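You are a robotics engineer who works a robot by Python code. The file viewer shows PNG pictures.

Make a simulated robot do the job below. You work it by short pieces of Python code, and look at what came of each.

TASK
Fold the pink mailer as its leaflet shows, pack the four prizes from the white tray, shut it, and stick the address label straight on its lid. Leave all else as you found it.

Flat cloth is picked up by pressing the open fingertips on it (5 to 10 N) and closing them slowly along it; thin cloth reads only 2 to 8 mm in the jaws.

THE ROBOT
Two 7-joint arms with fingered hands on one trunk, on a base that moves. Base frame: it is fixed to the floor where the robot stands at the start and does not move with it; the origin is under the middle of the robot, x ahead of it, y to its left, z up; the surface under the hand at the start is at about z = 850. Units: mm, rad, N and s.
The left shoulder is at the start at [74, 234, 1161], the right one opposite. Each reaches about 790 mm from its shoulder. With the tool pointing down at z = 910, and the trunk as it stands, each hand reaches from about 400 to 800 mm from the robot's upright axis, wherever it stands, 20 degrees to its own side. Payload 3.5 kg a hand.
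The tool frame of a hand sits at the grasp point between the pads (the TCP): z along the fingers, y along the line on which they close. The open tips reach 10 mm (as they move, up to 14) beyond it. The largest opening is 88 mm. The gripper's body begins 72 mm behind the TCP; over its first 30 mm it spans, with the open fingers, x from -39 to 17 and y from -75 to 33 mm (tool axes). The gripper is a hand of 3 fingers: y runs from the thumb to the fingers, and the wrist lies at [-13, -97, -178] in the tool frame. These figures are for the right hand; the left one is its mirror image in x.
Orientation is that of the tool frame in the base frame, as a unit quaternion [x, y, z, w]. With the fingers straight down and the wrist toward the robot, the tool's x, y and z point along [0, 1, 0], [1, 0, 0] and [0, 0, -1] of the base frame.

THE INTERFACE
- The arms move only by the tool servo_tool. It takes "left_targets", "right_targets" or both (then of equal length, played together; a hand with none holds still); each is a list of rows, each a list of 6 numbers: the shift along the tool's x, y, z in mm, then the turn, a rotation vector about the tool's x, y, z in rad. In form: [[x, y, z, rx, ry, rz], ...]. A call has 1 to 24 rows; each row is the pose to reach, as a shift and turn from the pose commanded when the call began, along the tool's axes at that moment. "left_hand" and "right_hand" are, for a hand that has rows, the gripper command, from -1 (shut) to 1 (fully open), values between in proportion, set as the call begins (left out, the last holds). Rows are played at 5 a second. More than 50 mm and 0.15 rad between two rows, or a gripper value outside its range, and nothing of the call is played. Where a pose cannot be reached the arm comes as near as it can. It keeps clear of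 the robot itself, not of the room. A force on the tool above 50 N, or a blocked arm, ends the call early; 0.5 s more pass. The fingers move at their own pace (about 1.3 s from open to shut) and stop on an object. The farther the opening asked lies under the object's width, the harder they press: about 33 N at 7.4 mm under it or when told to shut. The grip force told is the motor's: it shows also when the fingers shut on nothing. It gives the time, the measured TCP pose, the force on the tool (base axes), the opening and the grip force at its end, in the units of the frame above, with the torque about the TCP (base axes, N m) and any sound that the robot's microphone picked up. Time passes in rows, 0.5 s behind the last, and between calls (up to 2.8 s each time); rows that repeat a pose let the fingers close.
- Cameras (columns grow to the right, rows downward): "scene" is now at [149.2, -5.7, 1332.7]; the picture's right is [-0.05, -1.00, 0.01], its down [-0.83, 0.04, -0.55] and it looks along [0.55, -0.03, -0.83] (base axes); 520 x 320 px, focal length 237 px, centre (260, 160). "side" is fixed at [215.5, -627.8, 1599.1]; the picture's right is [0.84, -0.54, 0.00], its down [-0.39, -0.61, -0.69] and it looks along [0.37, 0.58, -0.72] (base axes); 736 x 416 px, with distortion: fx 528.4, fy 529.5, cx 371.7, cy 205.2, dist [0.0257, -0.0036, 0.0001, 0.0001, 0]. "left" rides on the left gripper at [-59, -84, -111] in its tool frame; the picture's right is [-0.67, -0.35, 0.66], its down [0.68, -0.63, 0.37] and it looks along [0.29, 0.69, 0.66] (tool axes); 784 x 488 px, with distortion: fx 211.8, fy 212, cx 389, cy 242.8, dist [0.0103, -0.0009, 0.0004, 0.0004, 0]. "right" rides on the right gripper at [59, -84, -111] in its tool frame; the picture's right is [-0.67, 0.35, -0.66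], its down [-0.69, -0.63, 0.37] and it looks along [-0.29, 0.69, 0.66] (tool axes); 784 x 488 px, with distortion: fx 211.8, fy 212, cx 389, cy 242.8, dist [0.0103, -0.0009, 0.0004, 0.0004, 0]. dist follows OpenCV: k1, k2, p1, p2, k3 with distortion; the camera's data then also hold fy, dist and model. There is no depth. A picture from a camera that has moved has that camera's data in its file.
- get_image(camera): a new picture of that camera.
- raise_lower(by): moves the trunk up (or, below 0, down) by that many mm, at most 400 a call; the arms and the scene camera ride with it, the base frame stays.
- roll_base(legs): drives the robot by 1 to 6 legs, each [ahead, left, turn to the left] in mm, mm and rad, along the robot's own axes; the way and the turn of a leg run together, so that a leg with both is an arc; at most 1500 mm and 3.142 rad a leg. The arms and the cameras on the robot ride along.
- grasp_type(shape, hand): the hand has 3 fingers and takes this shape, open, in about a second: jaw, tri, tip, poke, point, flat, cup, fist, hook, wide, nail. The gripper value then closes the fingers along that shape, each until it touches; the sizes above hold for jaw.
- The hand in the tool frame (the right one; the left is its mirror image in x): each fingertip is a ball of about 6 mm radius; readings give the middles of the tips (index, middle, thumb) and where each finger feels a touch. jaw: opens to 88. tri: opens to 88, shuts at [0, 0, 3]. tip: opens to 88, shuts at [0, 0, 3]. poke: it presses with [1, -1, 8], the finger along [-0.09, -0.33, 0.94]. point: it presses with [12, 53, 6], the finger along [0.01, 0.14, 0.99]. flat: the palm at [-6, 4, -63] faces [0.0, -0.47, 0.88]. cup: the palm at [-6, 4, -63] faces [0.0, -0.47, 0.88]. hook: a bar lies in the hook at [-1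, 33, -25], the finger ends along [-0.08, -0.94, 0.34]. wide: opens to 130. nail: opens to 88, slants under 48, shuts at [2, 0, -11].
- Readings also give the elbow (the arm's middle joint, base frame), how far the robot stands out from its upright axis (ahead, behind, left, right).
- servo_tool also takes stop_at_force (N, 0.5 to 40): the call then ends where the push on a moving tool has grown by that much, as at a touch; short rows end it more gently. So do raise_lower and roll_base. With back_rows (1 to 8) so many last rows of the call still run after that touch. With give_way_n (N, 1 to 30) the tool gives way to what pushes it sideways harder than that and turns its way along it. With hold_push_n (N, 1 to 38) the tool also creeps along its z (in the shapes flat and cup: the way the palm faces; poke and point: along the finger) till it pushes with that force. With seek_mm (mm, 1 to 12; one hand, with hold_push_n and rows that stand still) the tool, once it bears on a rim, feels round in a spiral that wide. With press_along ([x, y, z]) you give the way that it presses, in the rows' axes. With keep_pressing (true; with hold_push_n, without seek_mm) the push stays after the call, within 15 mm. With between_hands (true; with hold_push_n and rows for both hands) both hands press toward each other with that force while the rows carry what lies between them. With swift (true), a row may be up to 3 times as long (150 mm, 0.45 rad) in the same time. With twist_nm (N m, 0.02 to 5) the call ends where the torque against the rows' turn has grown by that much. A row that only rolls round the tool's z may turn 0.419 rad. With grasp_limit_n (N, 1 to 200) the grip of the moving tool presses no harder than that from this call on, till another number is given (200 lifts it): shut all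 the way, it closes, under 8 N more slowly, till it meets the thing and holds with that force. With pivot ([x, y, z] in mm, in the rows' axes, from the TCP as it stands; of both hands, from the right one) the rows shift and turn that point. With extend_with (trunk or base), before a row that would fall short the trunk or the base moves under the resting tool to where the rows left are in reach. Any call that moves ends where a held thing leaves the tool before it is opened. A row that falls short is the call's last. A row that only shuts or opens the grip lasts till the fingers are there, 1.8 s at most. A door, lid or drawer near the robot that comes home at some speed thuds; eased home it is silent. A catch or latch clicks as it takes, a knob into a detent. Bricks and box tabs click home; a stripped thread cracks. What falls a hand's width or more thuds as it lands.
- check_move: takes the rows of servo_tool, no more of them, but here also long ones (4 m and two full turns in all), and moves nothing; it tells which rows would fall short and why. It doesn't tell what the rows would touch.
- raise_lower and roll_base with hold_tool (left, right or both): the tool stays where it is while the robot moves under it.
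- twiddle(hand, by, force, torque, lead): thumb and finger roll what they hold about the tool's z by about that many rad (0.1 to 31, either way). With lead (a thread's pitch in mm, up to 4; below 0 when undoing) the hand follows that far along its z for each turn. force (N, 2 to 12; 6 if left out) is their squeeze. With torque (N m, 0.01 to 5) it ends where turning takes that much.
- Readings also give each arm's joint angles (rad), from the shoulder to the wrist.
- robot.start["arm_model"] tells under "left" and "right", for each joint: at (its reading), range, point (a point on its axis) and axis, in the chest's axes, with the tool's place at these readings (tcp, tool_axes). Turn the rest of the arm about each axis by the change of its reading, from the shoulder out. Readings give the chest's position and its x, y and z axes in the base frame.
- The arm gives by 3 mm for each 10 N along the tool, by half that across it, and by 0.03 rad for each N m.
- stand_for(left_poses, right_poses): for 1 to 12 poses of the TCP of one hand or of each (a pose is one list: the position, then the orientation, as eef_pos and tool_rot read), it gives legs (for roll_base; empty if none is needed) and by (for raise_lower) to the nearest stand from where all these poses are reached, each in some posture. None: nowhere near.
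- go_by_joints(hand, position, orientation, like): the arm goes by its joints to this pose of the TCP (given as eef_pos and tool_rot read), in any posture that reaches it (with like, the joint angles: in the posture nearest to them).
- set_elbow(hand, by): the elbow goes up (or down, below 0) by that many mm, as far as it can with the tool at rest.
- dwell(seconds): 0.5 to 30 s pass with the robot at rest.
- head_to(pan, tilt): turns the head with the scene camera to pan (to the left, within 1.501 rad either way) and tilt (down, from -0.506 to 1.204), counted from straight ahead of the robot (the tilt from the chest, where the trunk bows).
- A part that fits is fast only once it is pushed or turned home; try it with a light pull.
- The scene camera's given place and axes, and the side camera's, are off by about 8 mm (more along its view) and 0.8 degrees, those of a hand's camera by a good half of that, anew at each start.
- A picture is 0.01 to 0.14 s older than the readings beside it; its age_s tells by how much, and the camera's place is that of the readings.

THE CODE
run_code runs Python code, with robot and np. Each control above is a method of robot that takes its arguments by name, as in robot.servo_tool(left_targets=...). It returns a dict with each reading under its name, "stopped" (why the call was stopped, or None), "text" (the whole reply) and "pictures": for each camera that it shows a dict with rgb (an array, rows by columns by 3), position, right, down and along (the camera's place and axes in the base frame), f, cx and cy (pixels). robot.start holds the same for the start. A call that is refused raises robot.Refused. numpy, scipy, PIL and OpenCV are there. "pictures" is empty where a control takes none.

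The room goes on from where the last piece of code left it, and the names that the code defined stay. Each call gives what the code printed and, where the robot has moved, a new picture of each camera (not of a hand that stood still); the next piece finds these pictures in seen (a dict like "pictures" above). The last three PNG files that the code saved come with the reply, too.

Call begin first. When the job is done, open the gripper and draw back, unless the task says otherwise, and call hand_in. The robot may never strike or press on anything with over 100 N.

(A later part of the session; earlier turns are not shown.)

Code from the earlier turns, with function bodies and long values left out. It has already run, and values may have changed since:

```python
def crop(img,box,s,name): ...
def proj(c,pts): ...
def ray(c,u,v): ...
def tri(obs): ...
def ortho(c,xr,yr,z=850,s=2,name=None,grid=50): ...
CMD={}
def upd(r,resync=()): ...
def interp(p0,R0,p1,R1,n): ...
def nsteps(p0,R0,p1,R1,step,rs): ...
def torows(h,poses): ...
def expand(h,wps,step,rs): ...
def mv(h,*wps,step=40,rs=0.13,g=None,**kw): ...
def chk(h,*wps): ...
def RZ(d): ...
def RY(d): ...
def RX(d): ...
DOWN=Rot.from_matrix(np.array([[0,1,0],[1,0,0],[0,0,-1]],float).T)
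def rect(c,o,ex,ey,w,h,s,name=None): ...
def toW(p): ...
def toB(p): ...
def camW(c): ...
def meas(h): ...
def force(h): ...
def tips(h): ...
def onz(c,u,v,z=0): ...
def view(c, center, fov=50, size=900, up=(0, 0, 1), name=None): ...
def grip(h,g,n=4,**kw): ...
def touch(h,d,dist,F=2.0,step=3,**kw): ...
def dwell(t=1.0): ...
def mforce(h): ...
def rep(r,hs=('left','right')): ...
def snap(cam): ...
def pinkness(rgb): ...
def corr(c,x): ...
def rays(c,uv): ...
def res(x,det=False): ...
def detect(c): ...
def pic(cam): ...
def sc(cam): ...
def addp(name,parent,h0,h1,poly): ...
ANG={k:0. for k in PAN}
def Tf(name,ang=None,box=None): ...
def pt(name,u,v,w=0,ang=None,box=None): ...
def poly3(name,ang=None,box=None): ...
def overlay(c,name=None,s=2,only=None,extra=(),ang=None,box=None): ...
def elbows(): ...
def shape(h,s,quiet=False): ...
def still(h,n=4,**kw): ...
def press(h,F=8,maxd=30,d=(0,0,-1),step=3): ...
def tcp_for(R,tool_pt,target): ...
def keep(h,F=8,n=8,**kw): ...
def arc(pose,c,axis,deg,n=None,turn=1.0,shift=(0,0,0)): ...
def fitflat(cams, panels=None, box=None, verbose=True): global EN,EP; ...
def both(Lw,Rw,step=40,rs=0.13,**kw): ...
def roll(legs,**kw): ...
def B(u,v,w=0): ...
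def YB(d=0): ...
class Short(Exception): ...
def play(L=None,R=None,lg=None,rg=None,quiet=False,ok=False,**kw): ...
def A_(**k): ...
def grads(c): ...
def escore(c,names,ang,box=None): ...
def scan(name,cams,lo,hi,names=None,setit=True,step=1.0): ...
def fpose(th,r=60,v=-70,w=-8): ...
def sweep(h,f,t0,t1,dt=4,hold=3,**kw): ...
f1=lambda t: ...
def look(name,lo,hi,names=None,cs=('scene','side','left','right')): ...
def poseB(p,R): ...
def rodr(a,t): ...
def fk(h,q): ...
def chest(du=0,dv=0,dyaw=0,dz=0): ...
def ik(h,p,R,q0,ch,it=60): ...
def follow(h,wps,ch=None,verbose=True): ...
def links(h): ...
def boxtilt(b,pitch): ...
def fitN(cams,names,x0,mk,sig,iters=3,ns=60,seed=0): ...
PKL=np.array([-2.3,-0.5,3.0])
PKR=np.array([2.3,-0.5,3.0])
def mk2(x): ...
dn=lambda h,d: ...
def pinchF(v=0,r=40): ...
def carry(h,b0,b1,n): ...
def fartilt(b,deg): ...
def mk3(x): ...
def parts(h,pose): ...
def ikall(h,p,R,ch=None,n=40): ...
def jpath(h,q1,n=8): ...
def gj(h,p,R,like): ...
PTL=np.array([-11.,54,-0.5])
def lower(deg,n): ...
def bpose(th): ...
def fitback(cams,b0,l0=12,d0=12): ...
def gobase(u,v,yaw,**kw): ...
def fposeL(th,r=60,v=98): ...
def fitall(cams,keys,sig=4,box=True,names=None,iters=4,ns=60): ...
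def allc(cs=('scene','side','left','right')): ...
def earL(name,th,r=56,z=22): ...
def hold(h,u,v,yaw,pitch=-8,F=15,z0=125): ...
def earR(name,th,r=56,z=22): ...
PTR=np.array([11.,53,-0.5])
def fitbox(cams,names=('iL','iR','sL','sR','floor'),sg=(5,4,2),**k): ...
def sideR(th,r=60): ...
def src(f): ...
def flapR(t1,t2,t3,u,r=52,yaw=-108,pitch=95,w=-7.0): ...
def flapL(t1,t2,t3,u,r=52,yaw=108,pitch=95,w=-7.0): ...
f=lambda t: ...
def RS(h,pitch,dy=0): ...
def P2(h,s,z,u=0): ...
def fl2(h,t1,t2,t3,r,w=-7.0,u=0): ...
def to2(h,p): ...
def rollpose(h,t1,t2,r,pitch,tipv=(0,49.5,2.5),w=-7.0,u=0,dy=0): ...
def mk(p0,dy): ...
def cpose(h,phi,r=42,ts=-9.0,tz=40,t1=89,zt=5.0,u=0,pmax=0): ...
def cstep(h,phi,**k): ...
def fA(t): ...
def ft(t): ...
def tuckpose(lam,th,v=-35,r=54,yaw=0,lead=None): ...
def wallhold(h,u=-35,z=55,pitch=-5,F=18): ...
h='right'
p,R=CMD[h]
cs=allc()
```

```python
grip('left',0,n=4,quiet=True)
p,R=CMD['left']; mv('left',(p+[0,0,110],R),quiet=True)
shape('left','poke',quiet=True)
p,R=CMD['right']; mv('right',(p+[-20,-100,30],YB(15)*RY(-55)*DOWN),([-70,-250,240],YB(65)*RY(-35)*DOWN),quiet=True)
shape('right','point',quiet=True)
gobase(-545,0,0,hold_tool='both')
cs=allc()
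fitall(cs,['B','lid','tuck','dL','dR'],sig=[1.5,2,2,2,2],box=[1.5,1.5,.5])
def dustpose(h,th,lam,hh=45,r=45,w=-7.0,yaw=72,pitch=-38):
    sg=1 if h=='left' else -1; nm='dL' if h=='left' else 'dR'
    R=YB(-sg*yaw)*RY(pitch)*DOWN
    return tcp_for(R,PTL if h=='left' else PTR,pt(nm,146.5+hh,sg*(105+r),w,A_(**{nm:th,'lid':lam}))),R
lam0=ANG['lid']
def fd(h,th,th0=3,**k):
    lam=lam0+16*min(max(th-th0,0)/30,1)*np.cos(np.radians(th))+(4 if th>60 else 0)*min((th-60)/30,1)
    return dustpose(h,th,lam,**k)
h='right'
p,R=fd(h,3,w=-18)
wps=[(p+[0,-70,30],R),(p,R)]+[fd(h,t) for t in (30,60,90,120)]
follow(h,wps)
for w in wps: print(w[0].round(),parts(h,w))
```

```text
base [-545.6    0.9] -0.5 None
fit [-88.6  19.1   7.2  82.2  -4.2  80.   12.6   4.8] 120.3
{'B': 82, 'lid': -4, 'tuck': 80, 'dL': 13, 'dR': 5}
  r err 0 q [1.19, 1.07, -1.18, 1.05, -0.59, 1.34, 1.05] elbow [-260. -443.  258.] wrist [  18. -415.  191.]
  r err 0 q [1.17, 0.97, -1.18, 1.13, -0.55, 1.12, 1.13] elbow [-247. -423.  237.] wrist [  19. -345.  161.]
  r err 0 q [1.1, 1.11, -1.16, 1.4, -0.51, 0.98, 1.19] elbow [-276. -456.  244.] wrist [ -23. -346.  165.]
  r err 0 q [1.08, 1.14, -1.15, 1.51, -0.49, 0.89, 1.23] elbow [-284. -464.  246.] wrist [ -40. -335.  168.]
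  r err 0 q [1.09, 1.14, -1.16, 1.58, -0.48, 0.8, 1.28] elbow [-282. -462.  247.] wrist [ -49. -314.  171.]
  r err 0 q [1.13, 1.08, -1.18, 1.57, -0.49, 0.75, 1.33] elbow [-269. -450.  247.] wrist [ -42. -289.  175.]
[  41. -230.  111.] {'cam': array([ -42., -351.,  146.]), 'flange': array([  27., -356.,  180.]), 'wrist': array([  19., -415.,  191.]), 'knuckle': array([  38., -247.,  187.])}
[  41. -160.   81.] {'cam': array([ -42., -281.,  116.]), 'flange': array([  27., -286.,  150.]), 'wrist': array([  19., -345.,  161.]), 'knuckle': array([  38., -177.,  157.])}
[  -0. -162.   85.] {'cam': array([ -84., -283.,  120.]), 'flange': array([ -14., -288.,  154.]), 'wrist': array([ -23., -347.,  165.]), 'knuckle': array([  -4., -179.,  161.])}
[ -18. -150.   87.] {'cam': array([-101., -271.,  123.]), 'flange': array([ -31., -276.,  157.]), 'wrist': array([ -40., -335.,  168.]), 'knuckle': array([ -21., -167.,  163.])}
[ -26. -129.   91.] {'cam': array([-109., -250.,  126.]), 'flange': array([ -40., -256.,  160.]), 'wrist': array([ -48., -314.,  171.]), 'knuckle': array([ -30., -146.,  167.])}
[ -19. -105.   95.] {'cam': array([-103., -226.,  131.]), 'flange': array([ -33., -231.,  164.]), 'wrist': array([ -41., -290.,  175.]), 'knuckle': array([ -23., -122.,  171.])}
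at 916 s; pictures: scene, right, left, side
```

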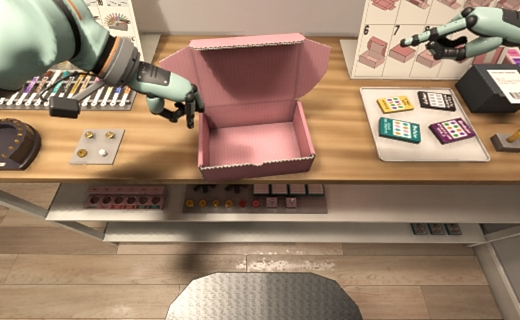

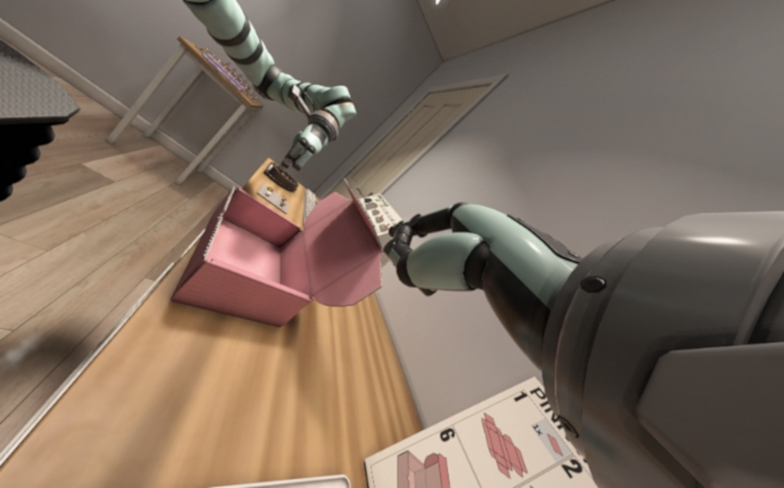

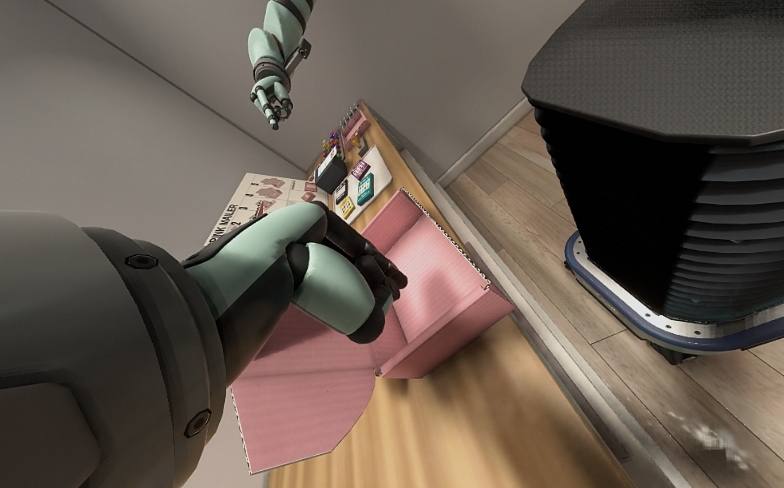

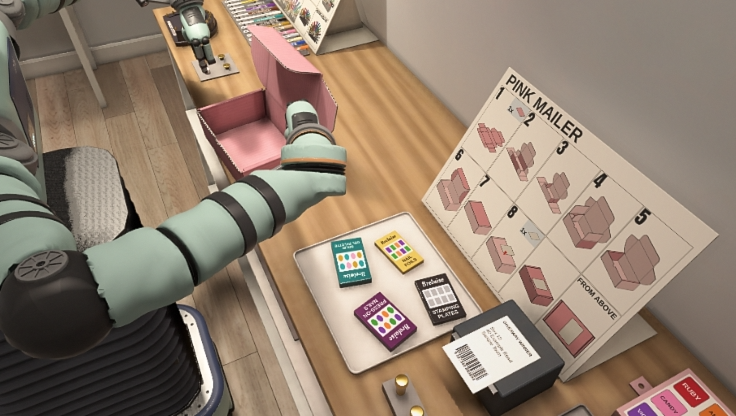

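```python
Rl=YB(-65)*DOWN
mv('left',(tcp_for(Rl,PKL,B(-45,60,140)),Rl),(tcp_for(Rl,PKL,B(-25,-15,100)),Rl),quiet=True)
hold('left',-25,-15,-65,pitch=0,F=17,z0=90)
mv(h,wps[0],quiet=True); r=mv(h,wps[1],step=12,stop_at_force=1.5)
if not r['stopped']:
    sweep(h,lambda t:fd(h,t),3,70,dt=4)
    cs=allc()
    ANG.update(dR=70,lid=lam0+7)
    fitall(cs,['B','lid','dR'],sig=[2,4,5],box=[1.5,1.5,.7])
    overlay(cs[0],name='o1.png',s=2); overlay(cs[3],name='o3.png',s=1.5)
```

```text
L p [-109.     1.4   11. ] err [ 0.8 -0.6 -1.3] dR 0.008 F [ 1.8 -1.3 15.5] gap 0.1 gf 0.0 tips [[-111, 2, 9], [-105, 8, 52], [-115, 1, 45]]
  | left_still pressing with: 17 | left_touch: [[-3.7, 2.2, 8.8], -, -]
R p [  41.  -159.    80.5] err [-0.1  0.8 -0.1] dR 0.005 F [ 0.1 -0.1 -0.3] gap 0.0 gf 0.0 tips [[37, -117, 110], [42, -195, 116], [28, -150, 114]]
  | left_still pressing with: 17 | left_touch: [[-4.1, 3.9, 8.2], -, -]
R p [ -21.6 -144.9   88.1] err [ 0.1 -1.3 -0.1] dR 0.006 F [ 2.1 -2.9 -1.6] gap 80.7 gf 0.1 tips [[-26, -103, 120], [-21, -181, 123], [-35, -136, 122]]
  | left_still pressing with: 17 | left_touch: [[-4.3, 3.9, 9.0], -, -] | right_touch: [[16.3, 57.2, 4.7], -, -]
fit [-87.5  18.8   6.9  88.3   4.5  62.4] 94.3
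{'B': 88, 'lid': 5, 'dR': 62}
at 935 s; pictures: scene, right, left, side, o1.png, o3.png
```

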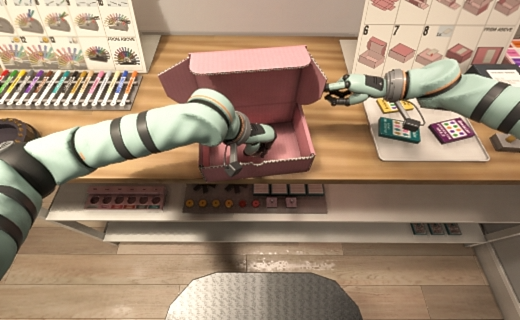

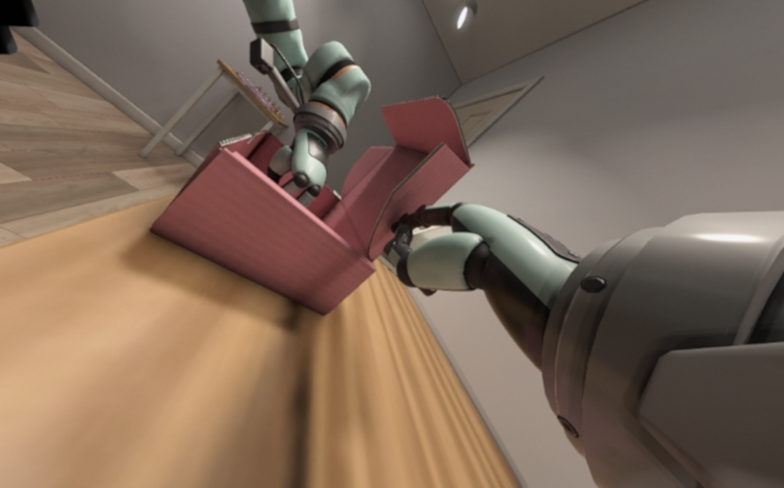

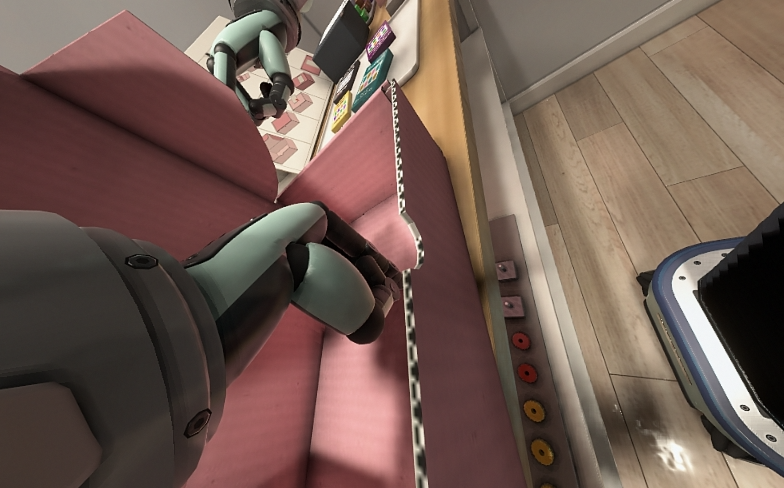

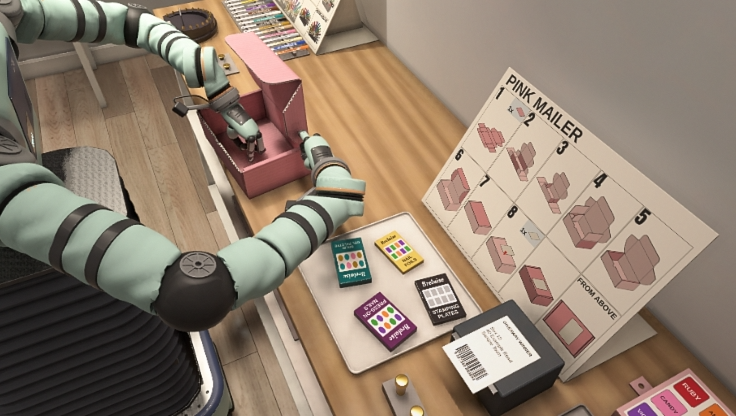

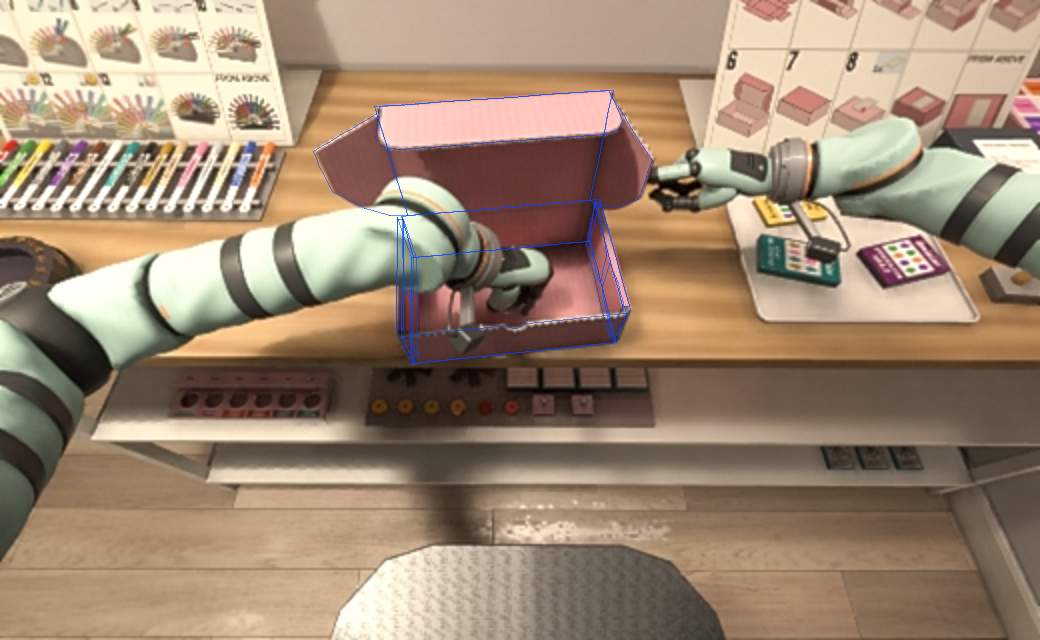

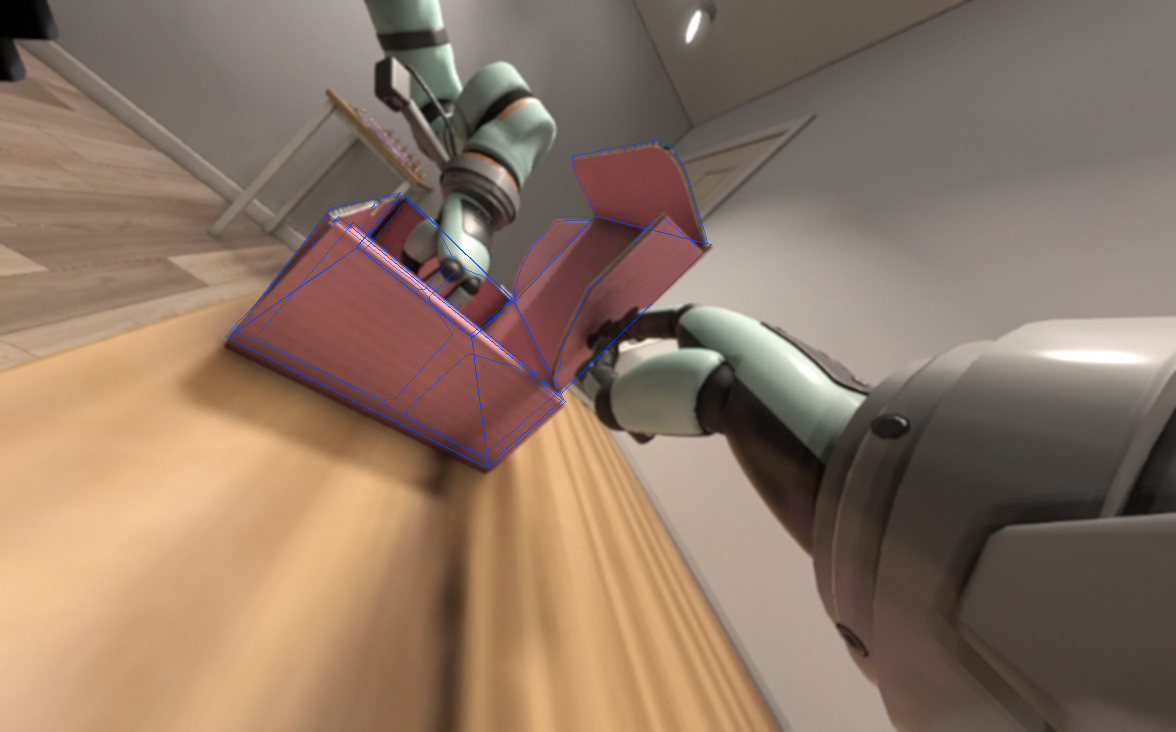

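```python
def fd2(h,th):
    ANG['B']=np.interp(th,[62,90,120],[88,88,86.5])
    return dustpose(h,th,np.interp(th,[62,90,120],[5,3,-3]),r=np.interp(th,[62,85],[37,45]),hh=47)
sweep(h,lambda t:fd2(h,t),66,118,dt=4)
cs=allc()
ANG.update(dR=116,lid=-2)
fitall(cs,['B','lid','dR'],sig=[2,4,5],box=[1.5,1.5,.7])
overlay(cs[0],name='o1.png',s=2); overlay(cs[2],name='o3.png',s=1.5)
```

```text
R p [ -33.7 -110.    91.8] err [-0.1 -1.5  0.2] dR 0.007 F [-0.3 -2.9 -0.4] gap 80.7 gf 0.1 tips [[-37, -68, 124], [-33, -146, 127], [-47, -101, 126]]
  | left_still pressing with: 17 | left_touch: [[-3.7, 3.9, 9.0], -, -] | right_touch: [[7.8, 57.5, 3.8], -, -]
fit [-87.4  17.9   6.9  87.1   0.1 119.8] 95.6
{'B': 87, 'lid': 0, 'dR': 120}
at 938 s; pictures: scene, right, side, o1.png, o3.png
```

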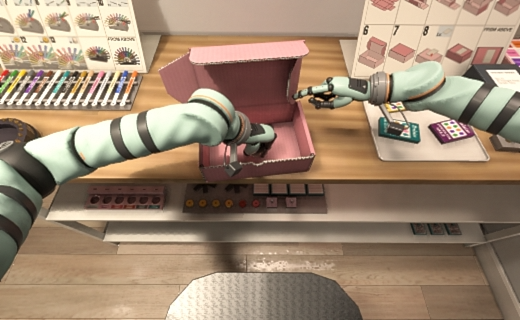

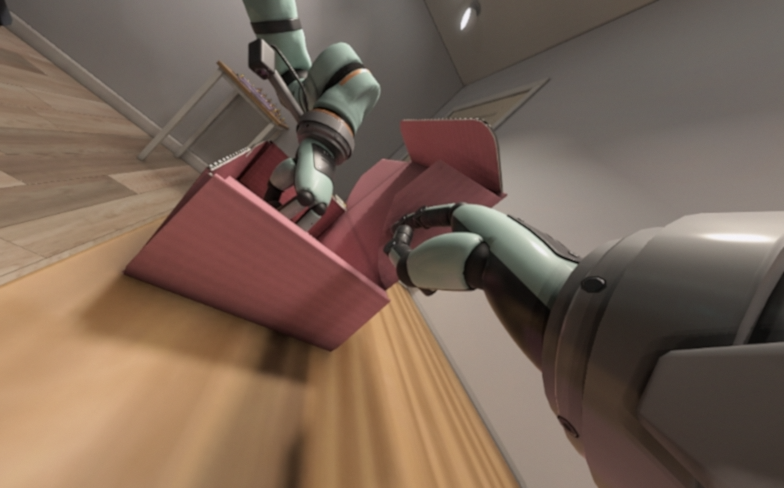

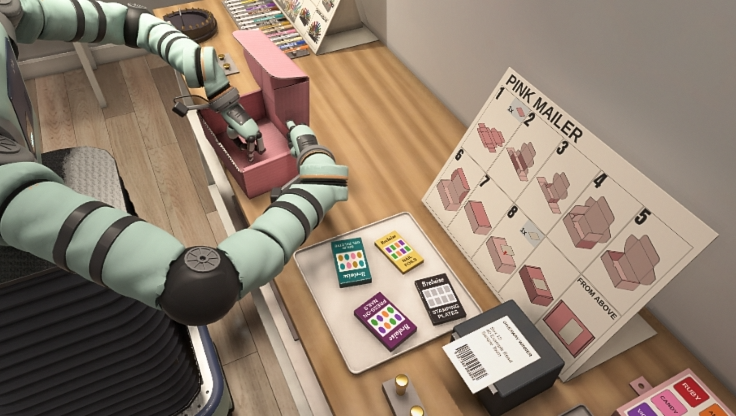

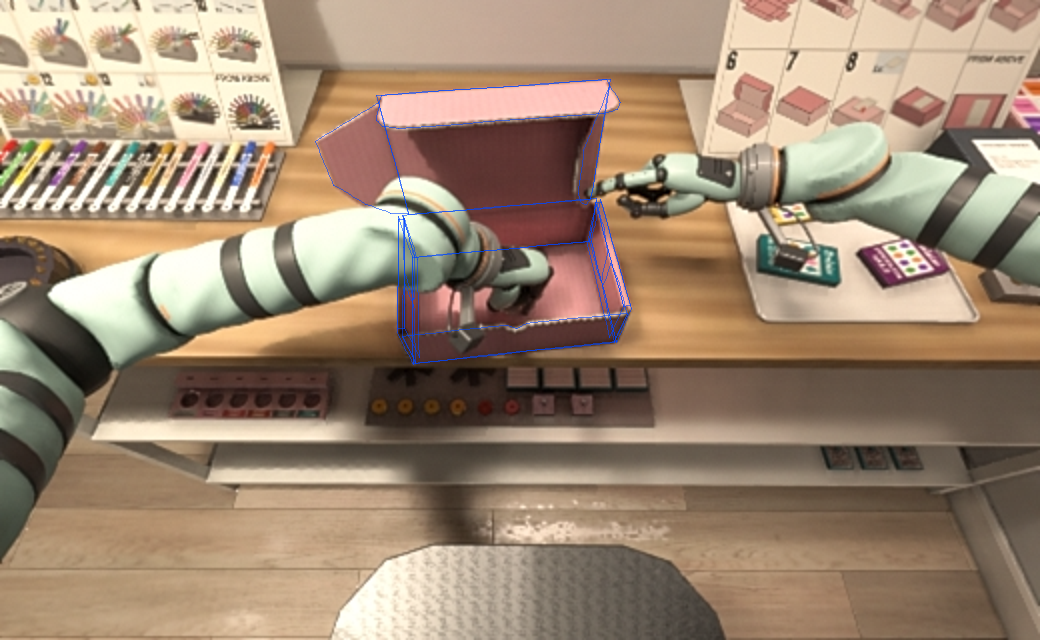

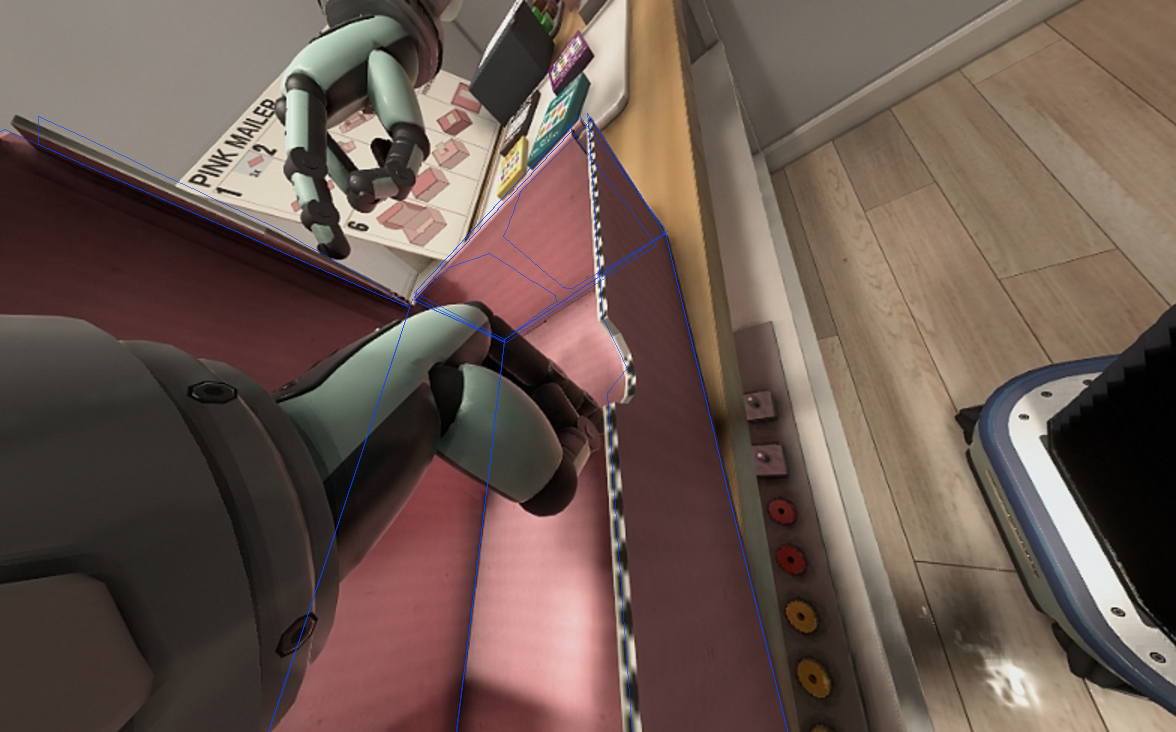

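```python
ANG['B']=87
mv(h,*[dustpose(h,126,-2,hh=47)]*3,step=4)
mv(h,dustpose(h,100,0,hh=47),dustpose(h,75,0,hh=47),step=8,quiet=True)
p,R=CMD[h]; mv(h,(p+[-20,-50,10],R),(p+[-110,-50,70],YB(65)*RY(-15)*DOWN),quiet=True)
shape('right','poke',quiet=True)
p,R=CMD['left']; mv('left',(p+[0,0,30],R),(p+[-25,0,110],R),([-150,200,190],YB(-70)*RY(-20)*DOWN),([-80,300,200],YB(-78)*RY(-38)*DOWN),step=30,quiet=True)
shape('left','point',quiet=True)
cs=allc()
ANG.update(dR=88)
fitall(cs,['B','lid','dR','tuck','dL'],sig=[2,3,4,2,2],box=[1.,1.,.5])
overlay(cs[0],name='o1.png',s=2)
lam0=ANG['lid']; B0=ANG['B']
def fd3(h,th):
    ANG['B']=np.interp(th,[12,35,90,126],[B0,88.5,88,87])
    return dustpose(h,th,np.interp(th,[12,40,62,90,126],[lam0,lam0+11,lam0+8,lam0+4,lam0-1]),r=45,hh=46,yaw=85,w=np.interp(th,[6,12],[-18,-7]))
h='left'
p,R=fd3(h,6)
wps=[(p+[0,70,30],R),(p,R)]+[fd3(h,t) for t in (30,60,90,126)]
follow(h,wps)
for w in wps: print(w[0].round(),parts(h,w))
Rr=YB(58)*DOWN
follow('right',[(tcp_for(Rr,PKR,B(-45,-40,140)),Rr),(tcp_for(Rr,PKR,B(-25,15,8)),Rr)])
```

```text
R p [ -32.4 -105.    91.2] err [ 0.8 -1.5  0.5] dR 0.011 F [-0.6 -3.3  0. ] gap 0.0 gf 0.0 tips [[-37, -62, 124], [-32, -141, 126], [-46, -96, 125]]
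  | left_still pressing with: 17 | left_touch: [[-3.5, 3.9, 8.8], -, -] | right_touch: [[8.4, 57.7, 3.1], -, -]
fit [-86.7  16.8   6.6  90.3  -4.8  94.9  81.4  14.8] 129.1
{'B': 90, 'lid': -5, 'dR': 95, 'tuck': 81, 'dL': 15}
  l err 0 q [0.68, 0.94, -0.16, 1.23, 2.72, -1.68, -0.83] elbow [-322.  459.  161.] wrist [-37. 476. 195.]
  l err 0 q [0.67, 0.91, -0.33, 1.37, 2.62, -1.4, -0.93] elbow [-321.  449.  148.] wrist [-37. 406. 165.]
  l err 0 q [0.56, 0.96, -0.3, 1.54, 2.59, -1.31, -0.92] elbow [-348.  465.  145.] wrist [-69. 398. 166.]
  l err 0 q [0.52, 0.97, -0.31, 1.64, 2.55, -1.22, -0.91] elbow [-359.  469.  142.] wrist [-86. 382. 165.]
  l err 0 q [0.53, 0.95, -0.34, 1.7, 2.49, -1.16, -0.88] elbow [-355.  465.  139.] wrist [-89. 360. 168.]
  l err 0 q [0.61, 0.91, -0.39, 1.67, 2.42, -1.12, -0.85] elbow [-335.  452.  138.] wrist [-75. 334. 172.]
[-12. 291. 115.] {'cam': array([-97., 411., 150.]), 'flange': array([-28., 418., 184.]), 'wrist': array([-37., 476., 195.]), 'knuckle': array([-16., 309., 191.])}
[-12. 221.  85.] {'cam': array([-97., 341., 120.]), 'flange': array([-28., 348., 154.]), 'wrist': array([-37., 406., 165.]), 'knuckle': array([-16., 239., 161.])}
[-44. 214.  86.] {'cam': array([-129.,  333.,  121.]), 'flange': array([-60., 340., 155.]), 'wrist': array([-69., 398., 166.]), 'knuckle': array([-47., 231., 162.])}
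[-61. 198.  85.] {'cam': array([-146.,  318.,  120.]), 'flange': array([-77., 324., 154.]), 'wrist': array([-86., 382., 165.]), 'knuckle': array([-64., 215., 161.])}
[-64. 176.  88.] {'cam': array([-149.,  295.,  124.]), 'flange': array([-80., 302., 158.]), 'wrist': array([-89., 360., 169.]), 'knuckle': array([-67., 193., 164.])}
[-50. 149.  91.] {'cam': array([-135.,  269.,  127.]), 'flange': array([-65., 275., 161.]), 'wrist': array([-74., 334., 172.]), 'knuckle': array([-53., 167., 168.])}
  r err 0 q [1.18, 0.8, -0.78, 2.1, -2.34, 1.56, 2.96] elbow [-225. -383.  224.] wrist [-155. -122.  321.]
  r err 0 q [1.01, 0.56, -0.97, 1.87, -2.59, 1.35, 2.96] elbow [-237. -332.  145.] wrist [-141.  -65.  189.]
at 950 s; pictures: scene, right, left, side, o1.png
```

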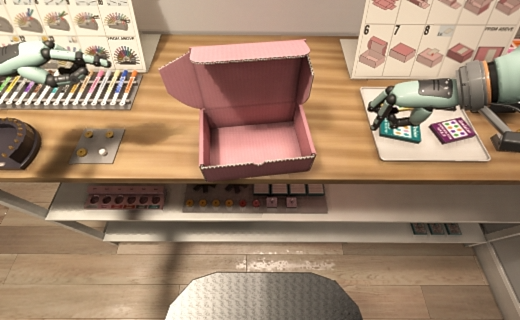

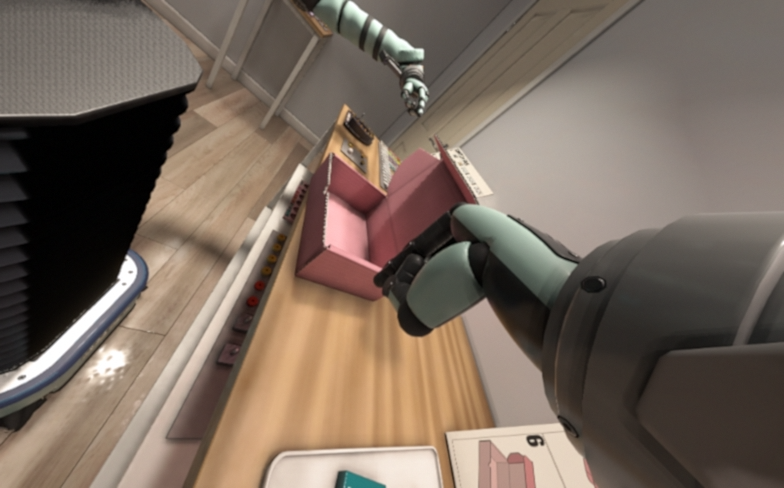

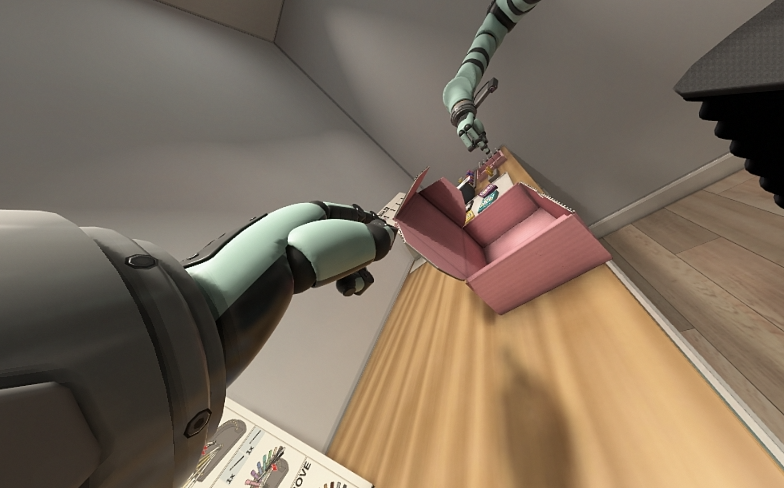

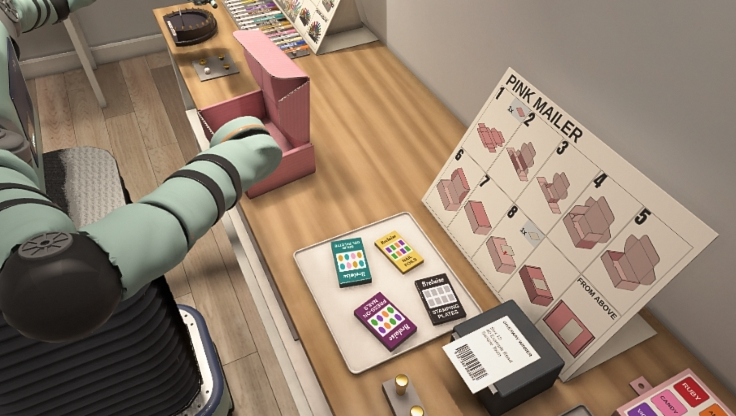

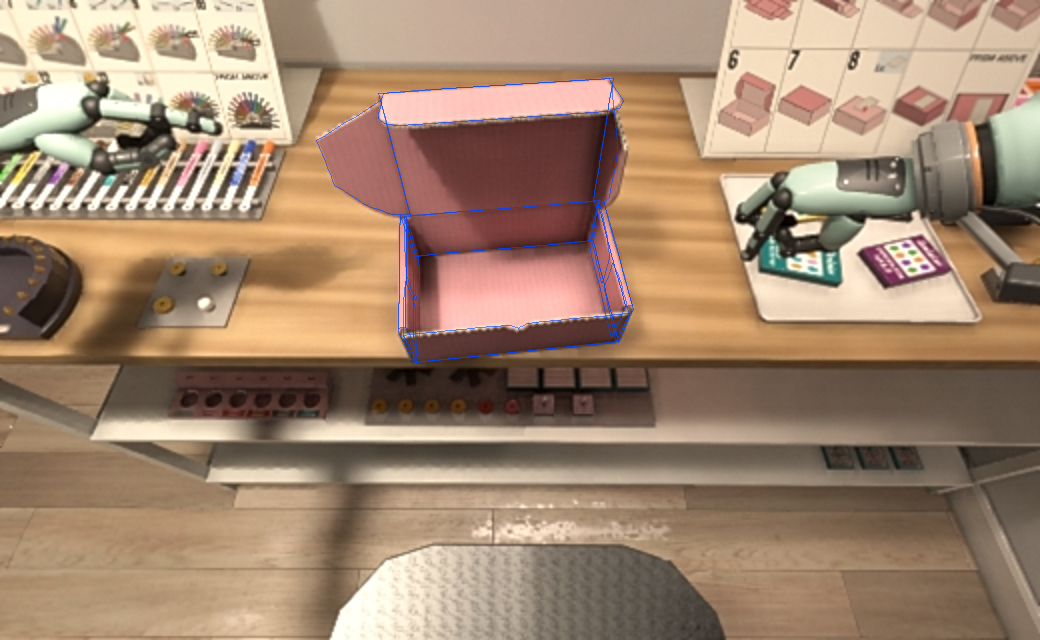

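```python
RRn=RZ(55)*RY(-30)*DOWN
mv('right',([-90,-290,260],RRn),quiet=True); elbows()
q,e,Pn=ik('right',[-90,-290,260],RRn,[0.49,1.3,0,1.85,2.35,-1.1,-0.3],chest()); print(q,e)
jpath('right',q)
```

```text
elbows [-399.6  509.   187.4] [-452.5 -525.4  398.1] jL [0.382, 1.161, 0.075, 1.696, 2.709, -1.4, -0.663] jR [1.347, 1.941, -1.237, 2.026, -0.4, 0.689, 1.737]
[ 0.3  1.4  0.2  2.   2.4 -1.1 -0.3] 0.11738618719151446
  tcp [ -95. -289.  260.] elbow [-456. -522.  402.] wrist [-184. -437.  366.] cam [-217. -360.  315.]
  tcp [ -55. -267.  302.] elbow [-438. -523.  393.] wrist [-171. -419.  369.] cam [-188. -335.  321.]
  tcp [ -20. -264.  331.] elbow [-423. -524.  381.] wrist [-162. -404.  370.] cam [-162. -315.  327.]
  tcp [   6. -275.  340.] elbow [-411. -525.  365.] wrist [-156. -393.  370.] cam [-142. -304.  331.]
  tcp [  19. -290.  329.] elbow [-404. -527.  345.] wrist [-153. -389.  370.] cam [-132. -302.  329.]
  tcp [  15. -299.  304.] elbow [-402. -529.  324.] wrist [-154. -391.  370.] cam [-135. -306.  323.]
  tcp [  -7. -300.  277.] elbow [-405. -530.  301.] wrist [-158. -400.  369.] cam [-152. -316.  318.]
  tcp [ -44. -295.  261.] elbow [-413. -532.  277.] wrist [-166. -416.  368.] cam [-179. -334.  315.]
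  tcp [ -90. -290.  260.] elbow [-427. -533.  255.] wrist [-179. -439.  365.] cam [-212. -361.  314.]
at 952 s; pictures: scene, right, side
```

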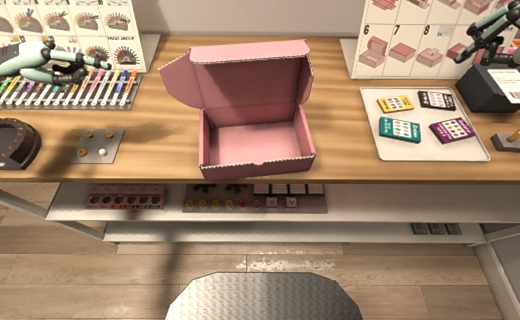

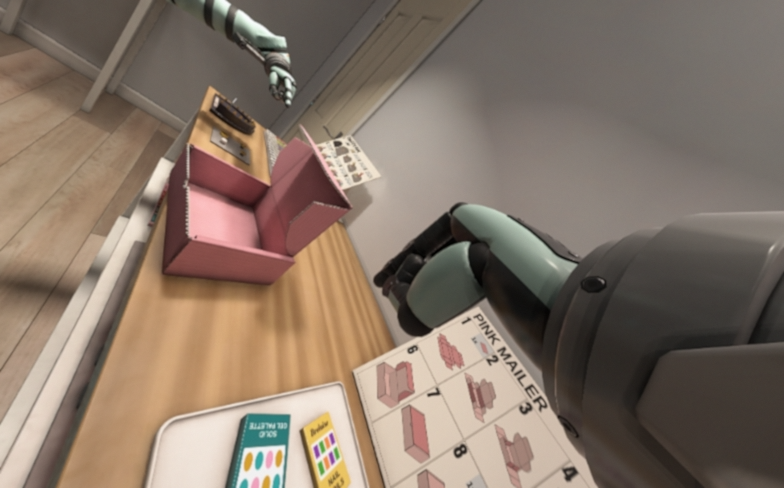

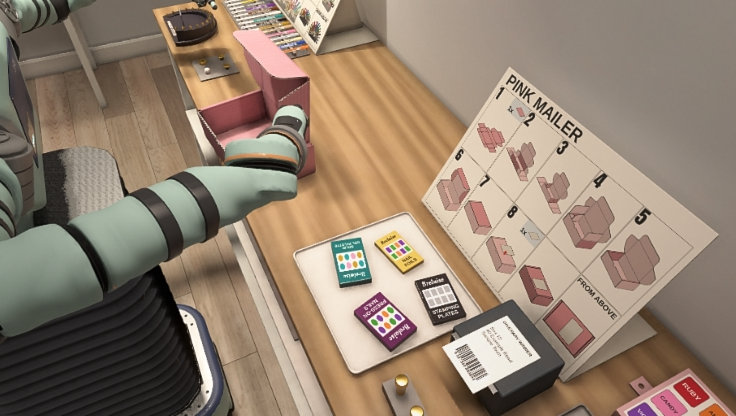

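```python
gj('right',[-90,-290,260],RRn,q)
Rr=YB(58)*DOWN
er=follow('right',[(tcp_for(Rr,PKR,B(-55,-120,170)),Rr),(tcp_for(Rr,PKR,B(-45,0,120)),Rr),(tcp_for(Rr,PKR,B(-25,15,8)),Rr)])
assert max(er)<2
mv('right',(tcp_for(Rr,PKR,B(-55,-120,170)),Rr),(tcp_for(Rr,PKR,B(-45,0,120)),Rr),quiet=True)
hold('right',-25,15,58,pitch=0,F=16,z0=90)
mv(h,wps[0],quiet=True); r=mv(h,wps[1],step=12,stop_at_force=1.5)
if not r['stopped']:
    sweep(h,lambda t:fd3(h,t),8,72,dt=4)
    cs=allc()
    ANG.update(dL=70,lid=lam0+7)
    fitall(cs,['B','lid','dL'],sig=[2,4,5],box=[1.5,1.5,.7])
    overlay(cs[0],name='o1.png',s=2); overlay(cs[2],name='o3.png',s=1.5)
```

```text
R p [ -92.8 -289.4  259.1] err [0. 0. 0.] dR 0.000 F [0.2 1.  0.5] gap 0.0 gf 0.2 tips [[-93, -287, 256], [-100, -312, 291], [-108, -302, 288]]
elbows [-396.   511.5  186.2] [-441.6 -538.7  286.7] jL [0.382, 1.162, 0.077, 1.696, 2.709, -1.4, -0.661] jR [0.264, 1.527, 0.166, 1.97, 2.508, -0.96, -0.393]
  r err 0 q [1.29, 1.2, -0.88, 2.17, 1.93, -1.28, 0.48] elbow [-273. -460.  304.] wrist [-155. -202.  351.]
  r err 0 q [1.38, 0.79, -1.07, 2.06, 1.59, -1.3, 0.79] elbow [-205. -363.  266.] wrist [-159.  -82.  301.]
  r err 0 q [1.17, 0.64, -1.16, 1.87, 1.31, -1.16, 0.64] elbow [-217. -342.  190.] wrist [-141.  -65.  189.]
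R p [-108.9   28.6   10.2] err [ 0.9  0.4 -2.5] dR 0.007 F [ 3.4  0.4 13.7] gap 0.0 gf 0.1 tips [[-112, 29, 8], [-105, 22, 49], [-116, 28, 45]]
  | right_still pressing with: 16 | right_touch: [[3.7, 1.6, 7.6], -, -]
L p [-11.5 220.6  81.9] err [ 0.6 -0.9 -2.8] dR 0.003 F [ 1.1 -0.2  0.3] gap 0.1 gf 0.0 tips [[-15, 177, 115], [-11, 255, 116], [-24, 211, 116]]
  | right_still pressing with: 16 | right_touch: [[3.6, 2.7, 8.5], -, -]
L p [-63.  192.3  83.8] err [ 0.4  3.  -2.1] dR 0.003 F [ 0.2  3.2 -0. ] gap 0.1 gf 0.1 tips [[-66, 150, 116], [-63, 227, 118], [-76, 183, 118]]
  | left_touch: [[-16.3, 57.6, 4.2], -, -] | right_still pressing with: 16 | right_touch: [[4.6, -3.1, 7.6], -, -]
fit [-91.1  15.6   7.3  86.4   8.2  65.5] 86.6
{'B': 86, 'lid': 8, 'dL': 66}
at 972 s; pictures: scene, right, left, side, o1.png, o3.png
```

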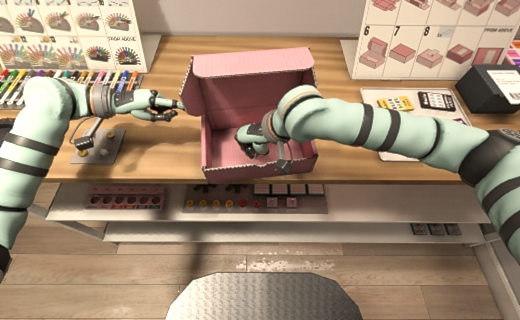

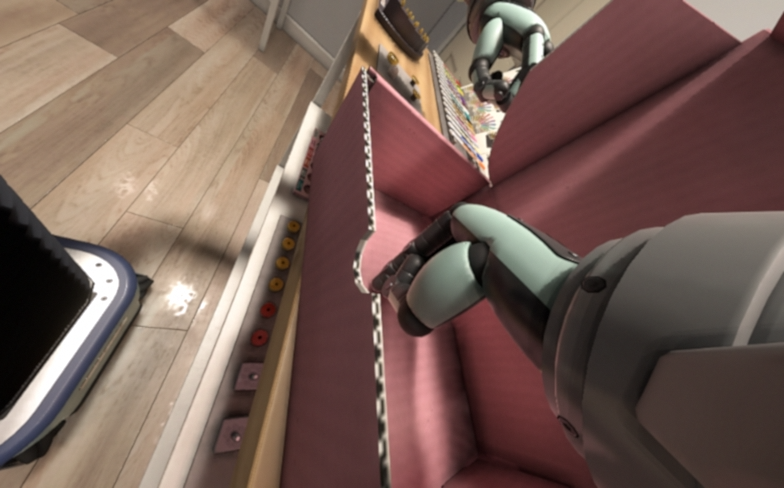

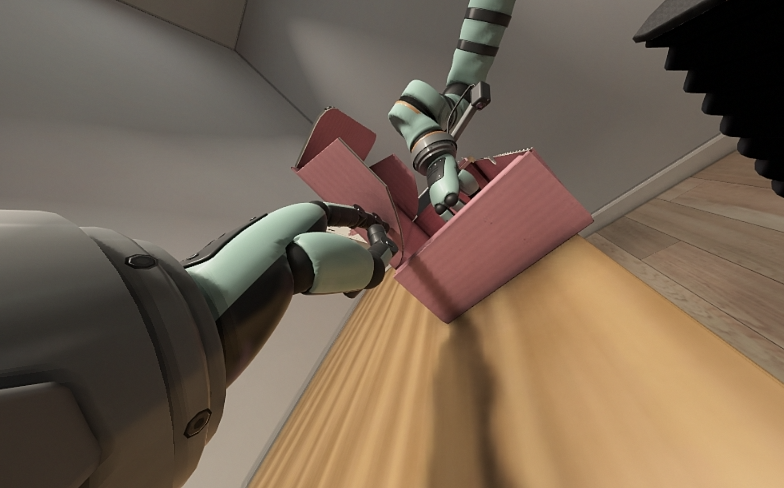

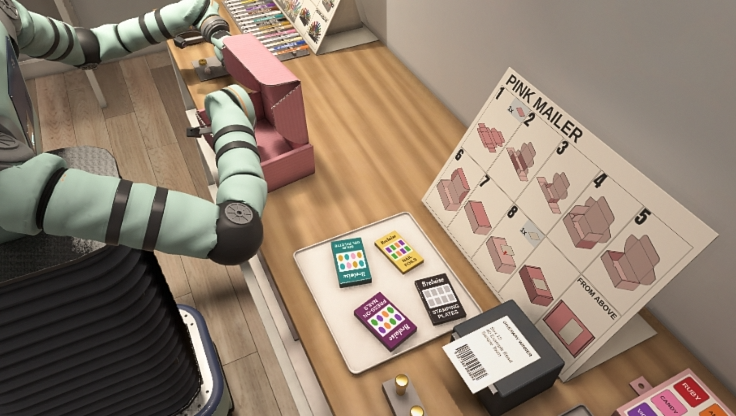

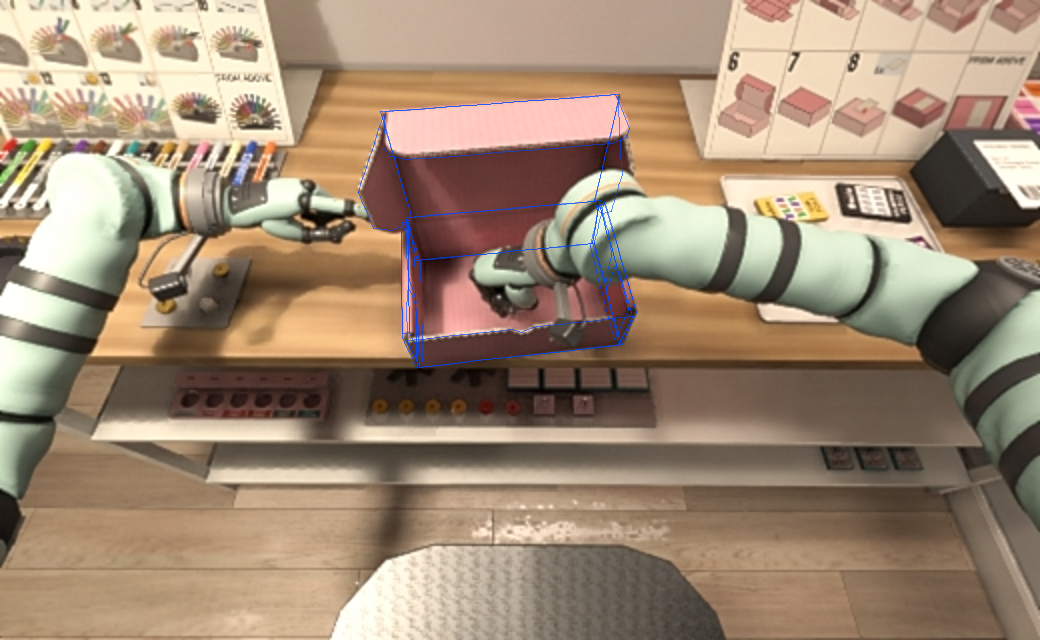

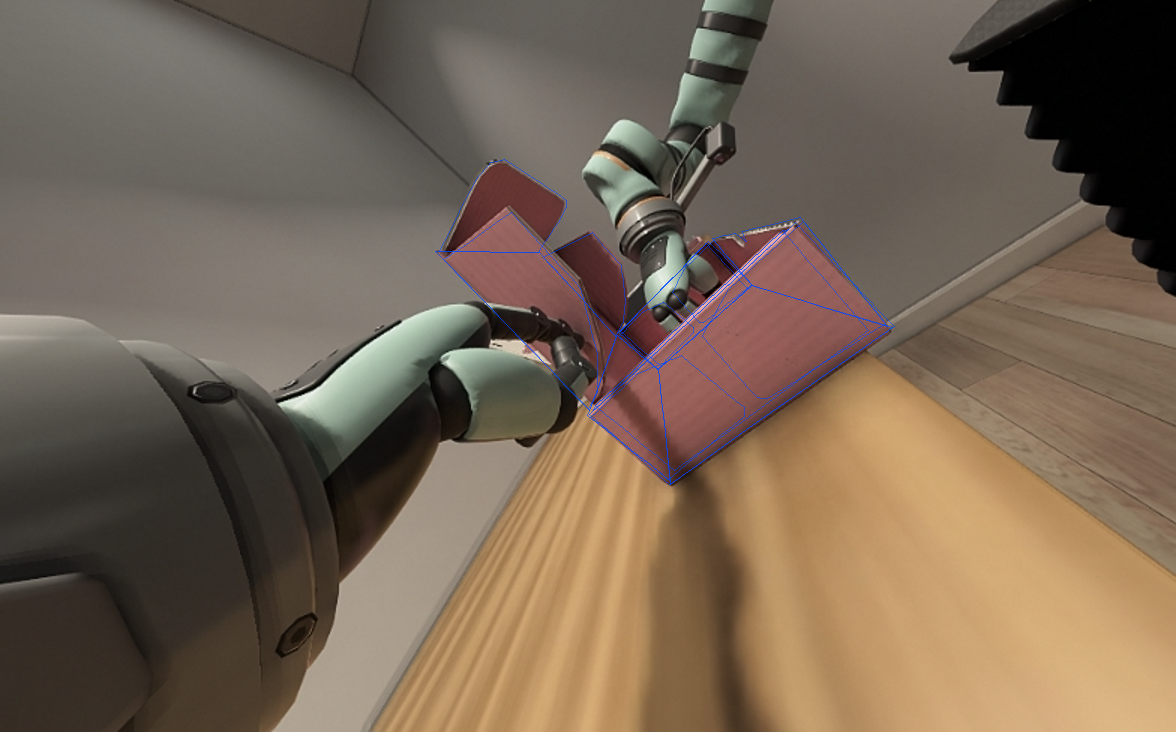

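```python
def fd2(h,th):
    ANG['B']=np.interp(th,[66,90,122],[88,88,87])
    return dustpose(h,th,np.interp(th,[66,90,122],[6,4,-1]),r=np.interp(th,[66,85],[40,45]),hh=47,yaw=85)
sweep(h,lambda t:fd2(h,t),70,121,dt=4)
cs=allc()
ANG.update(dL=119,lid=0)
fitall(cs,['B','lid','dL'],sig=[2,4,5],box=[1.5,1.5,.7])
overlay(cs[0],name='o1.png',s=2); overlay(cs[3],name='o3.png',s=1.5)
```

```text
L p [-62.9 152.   87.7] err [-0.8  0.7 -1.8] dR 0.005 F [-0.9  2.5 -0.7] gap 0.1 gf 0.0 tips [[-65, 109, 121], [-63, 187, 122], [-76, 143, 122]]
  | left_touch: [[-8.4, 58.5, 4.7], -, -] | right_still pressing with: 16 | right_touch: [[5.1, -2.5, 7.3], -, -]
fit [-91.1  16.    6.9  88.5  -0.9 124. ] 92.1
{'B': 88, 'lid': -1, 'dL': 124}
at 976 s; pictures: scene, left, side, o1.png, o3.png
```

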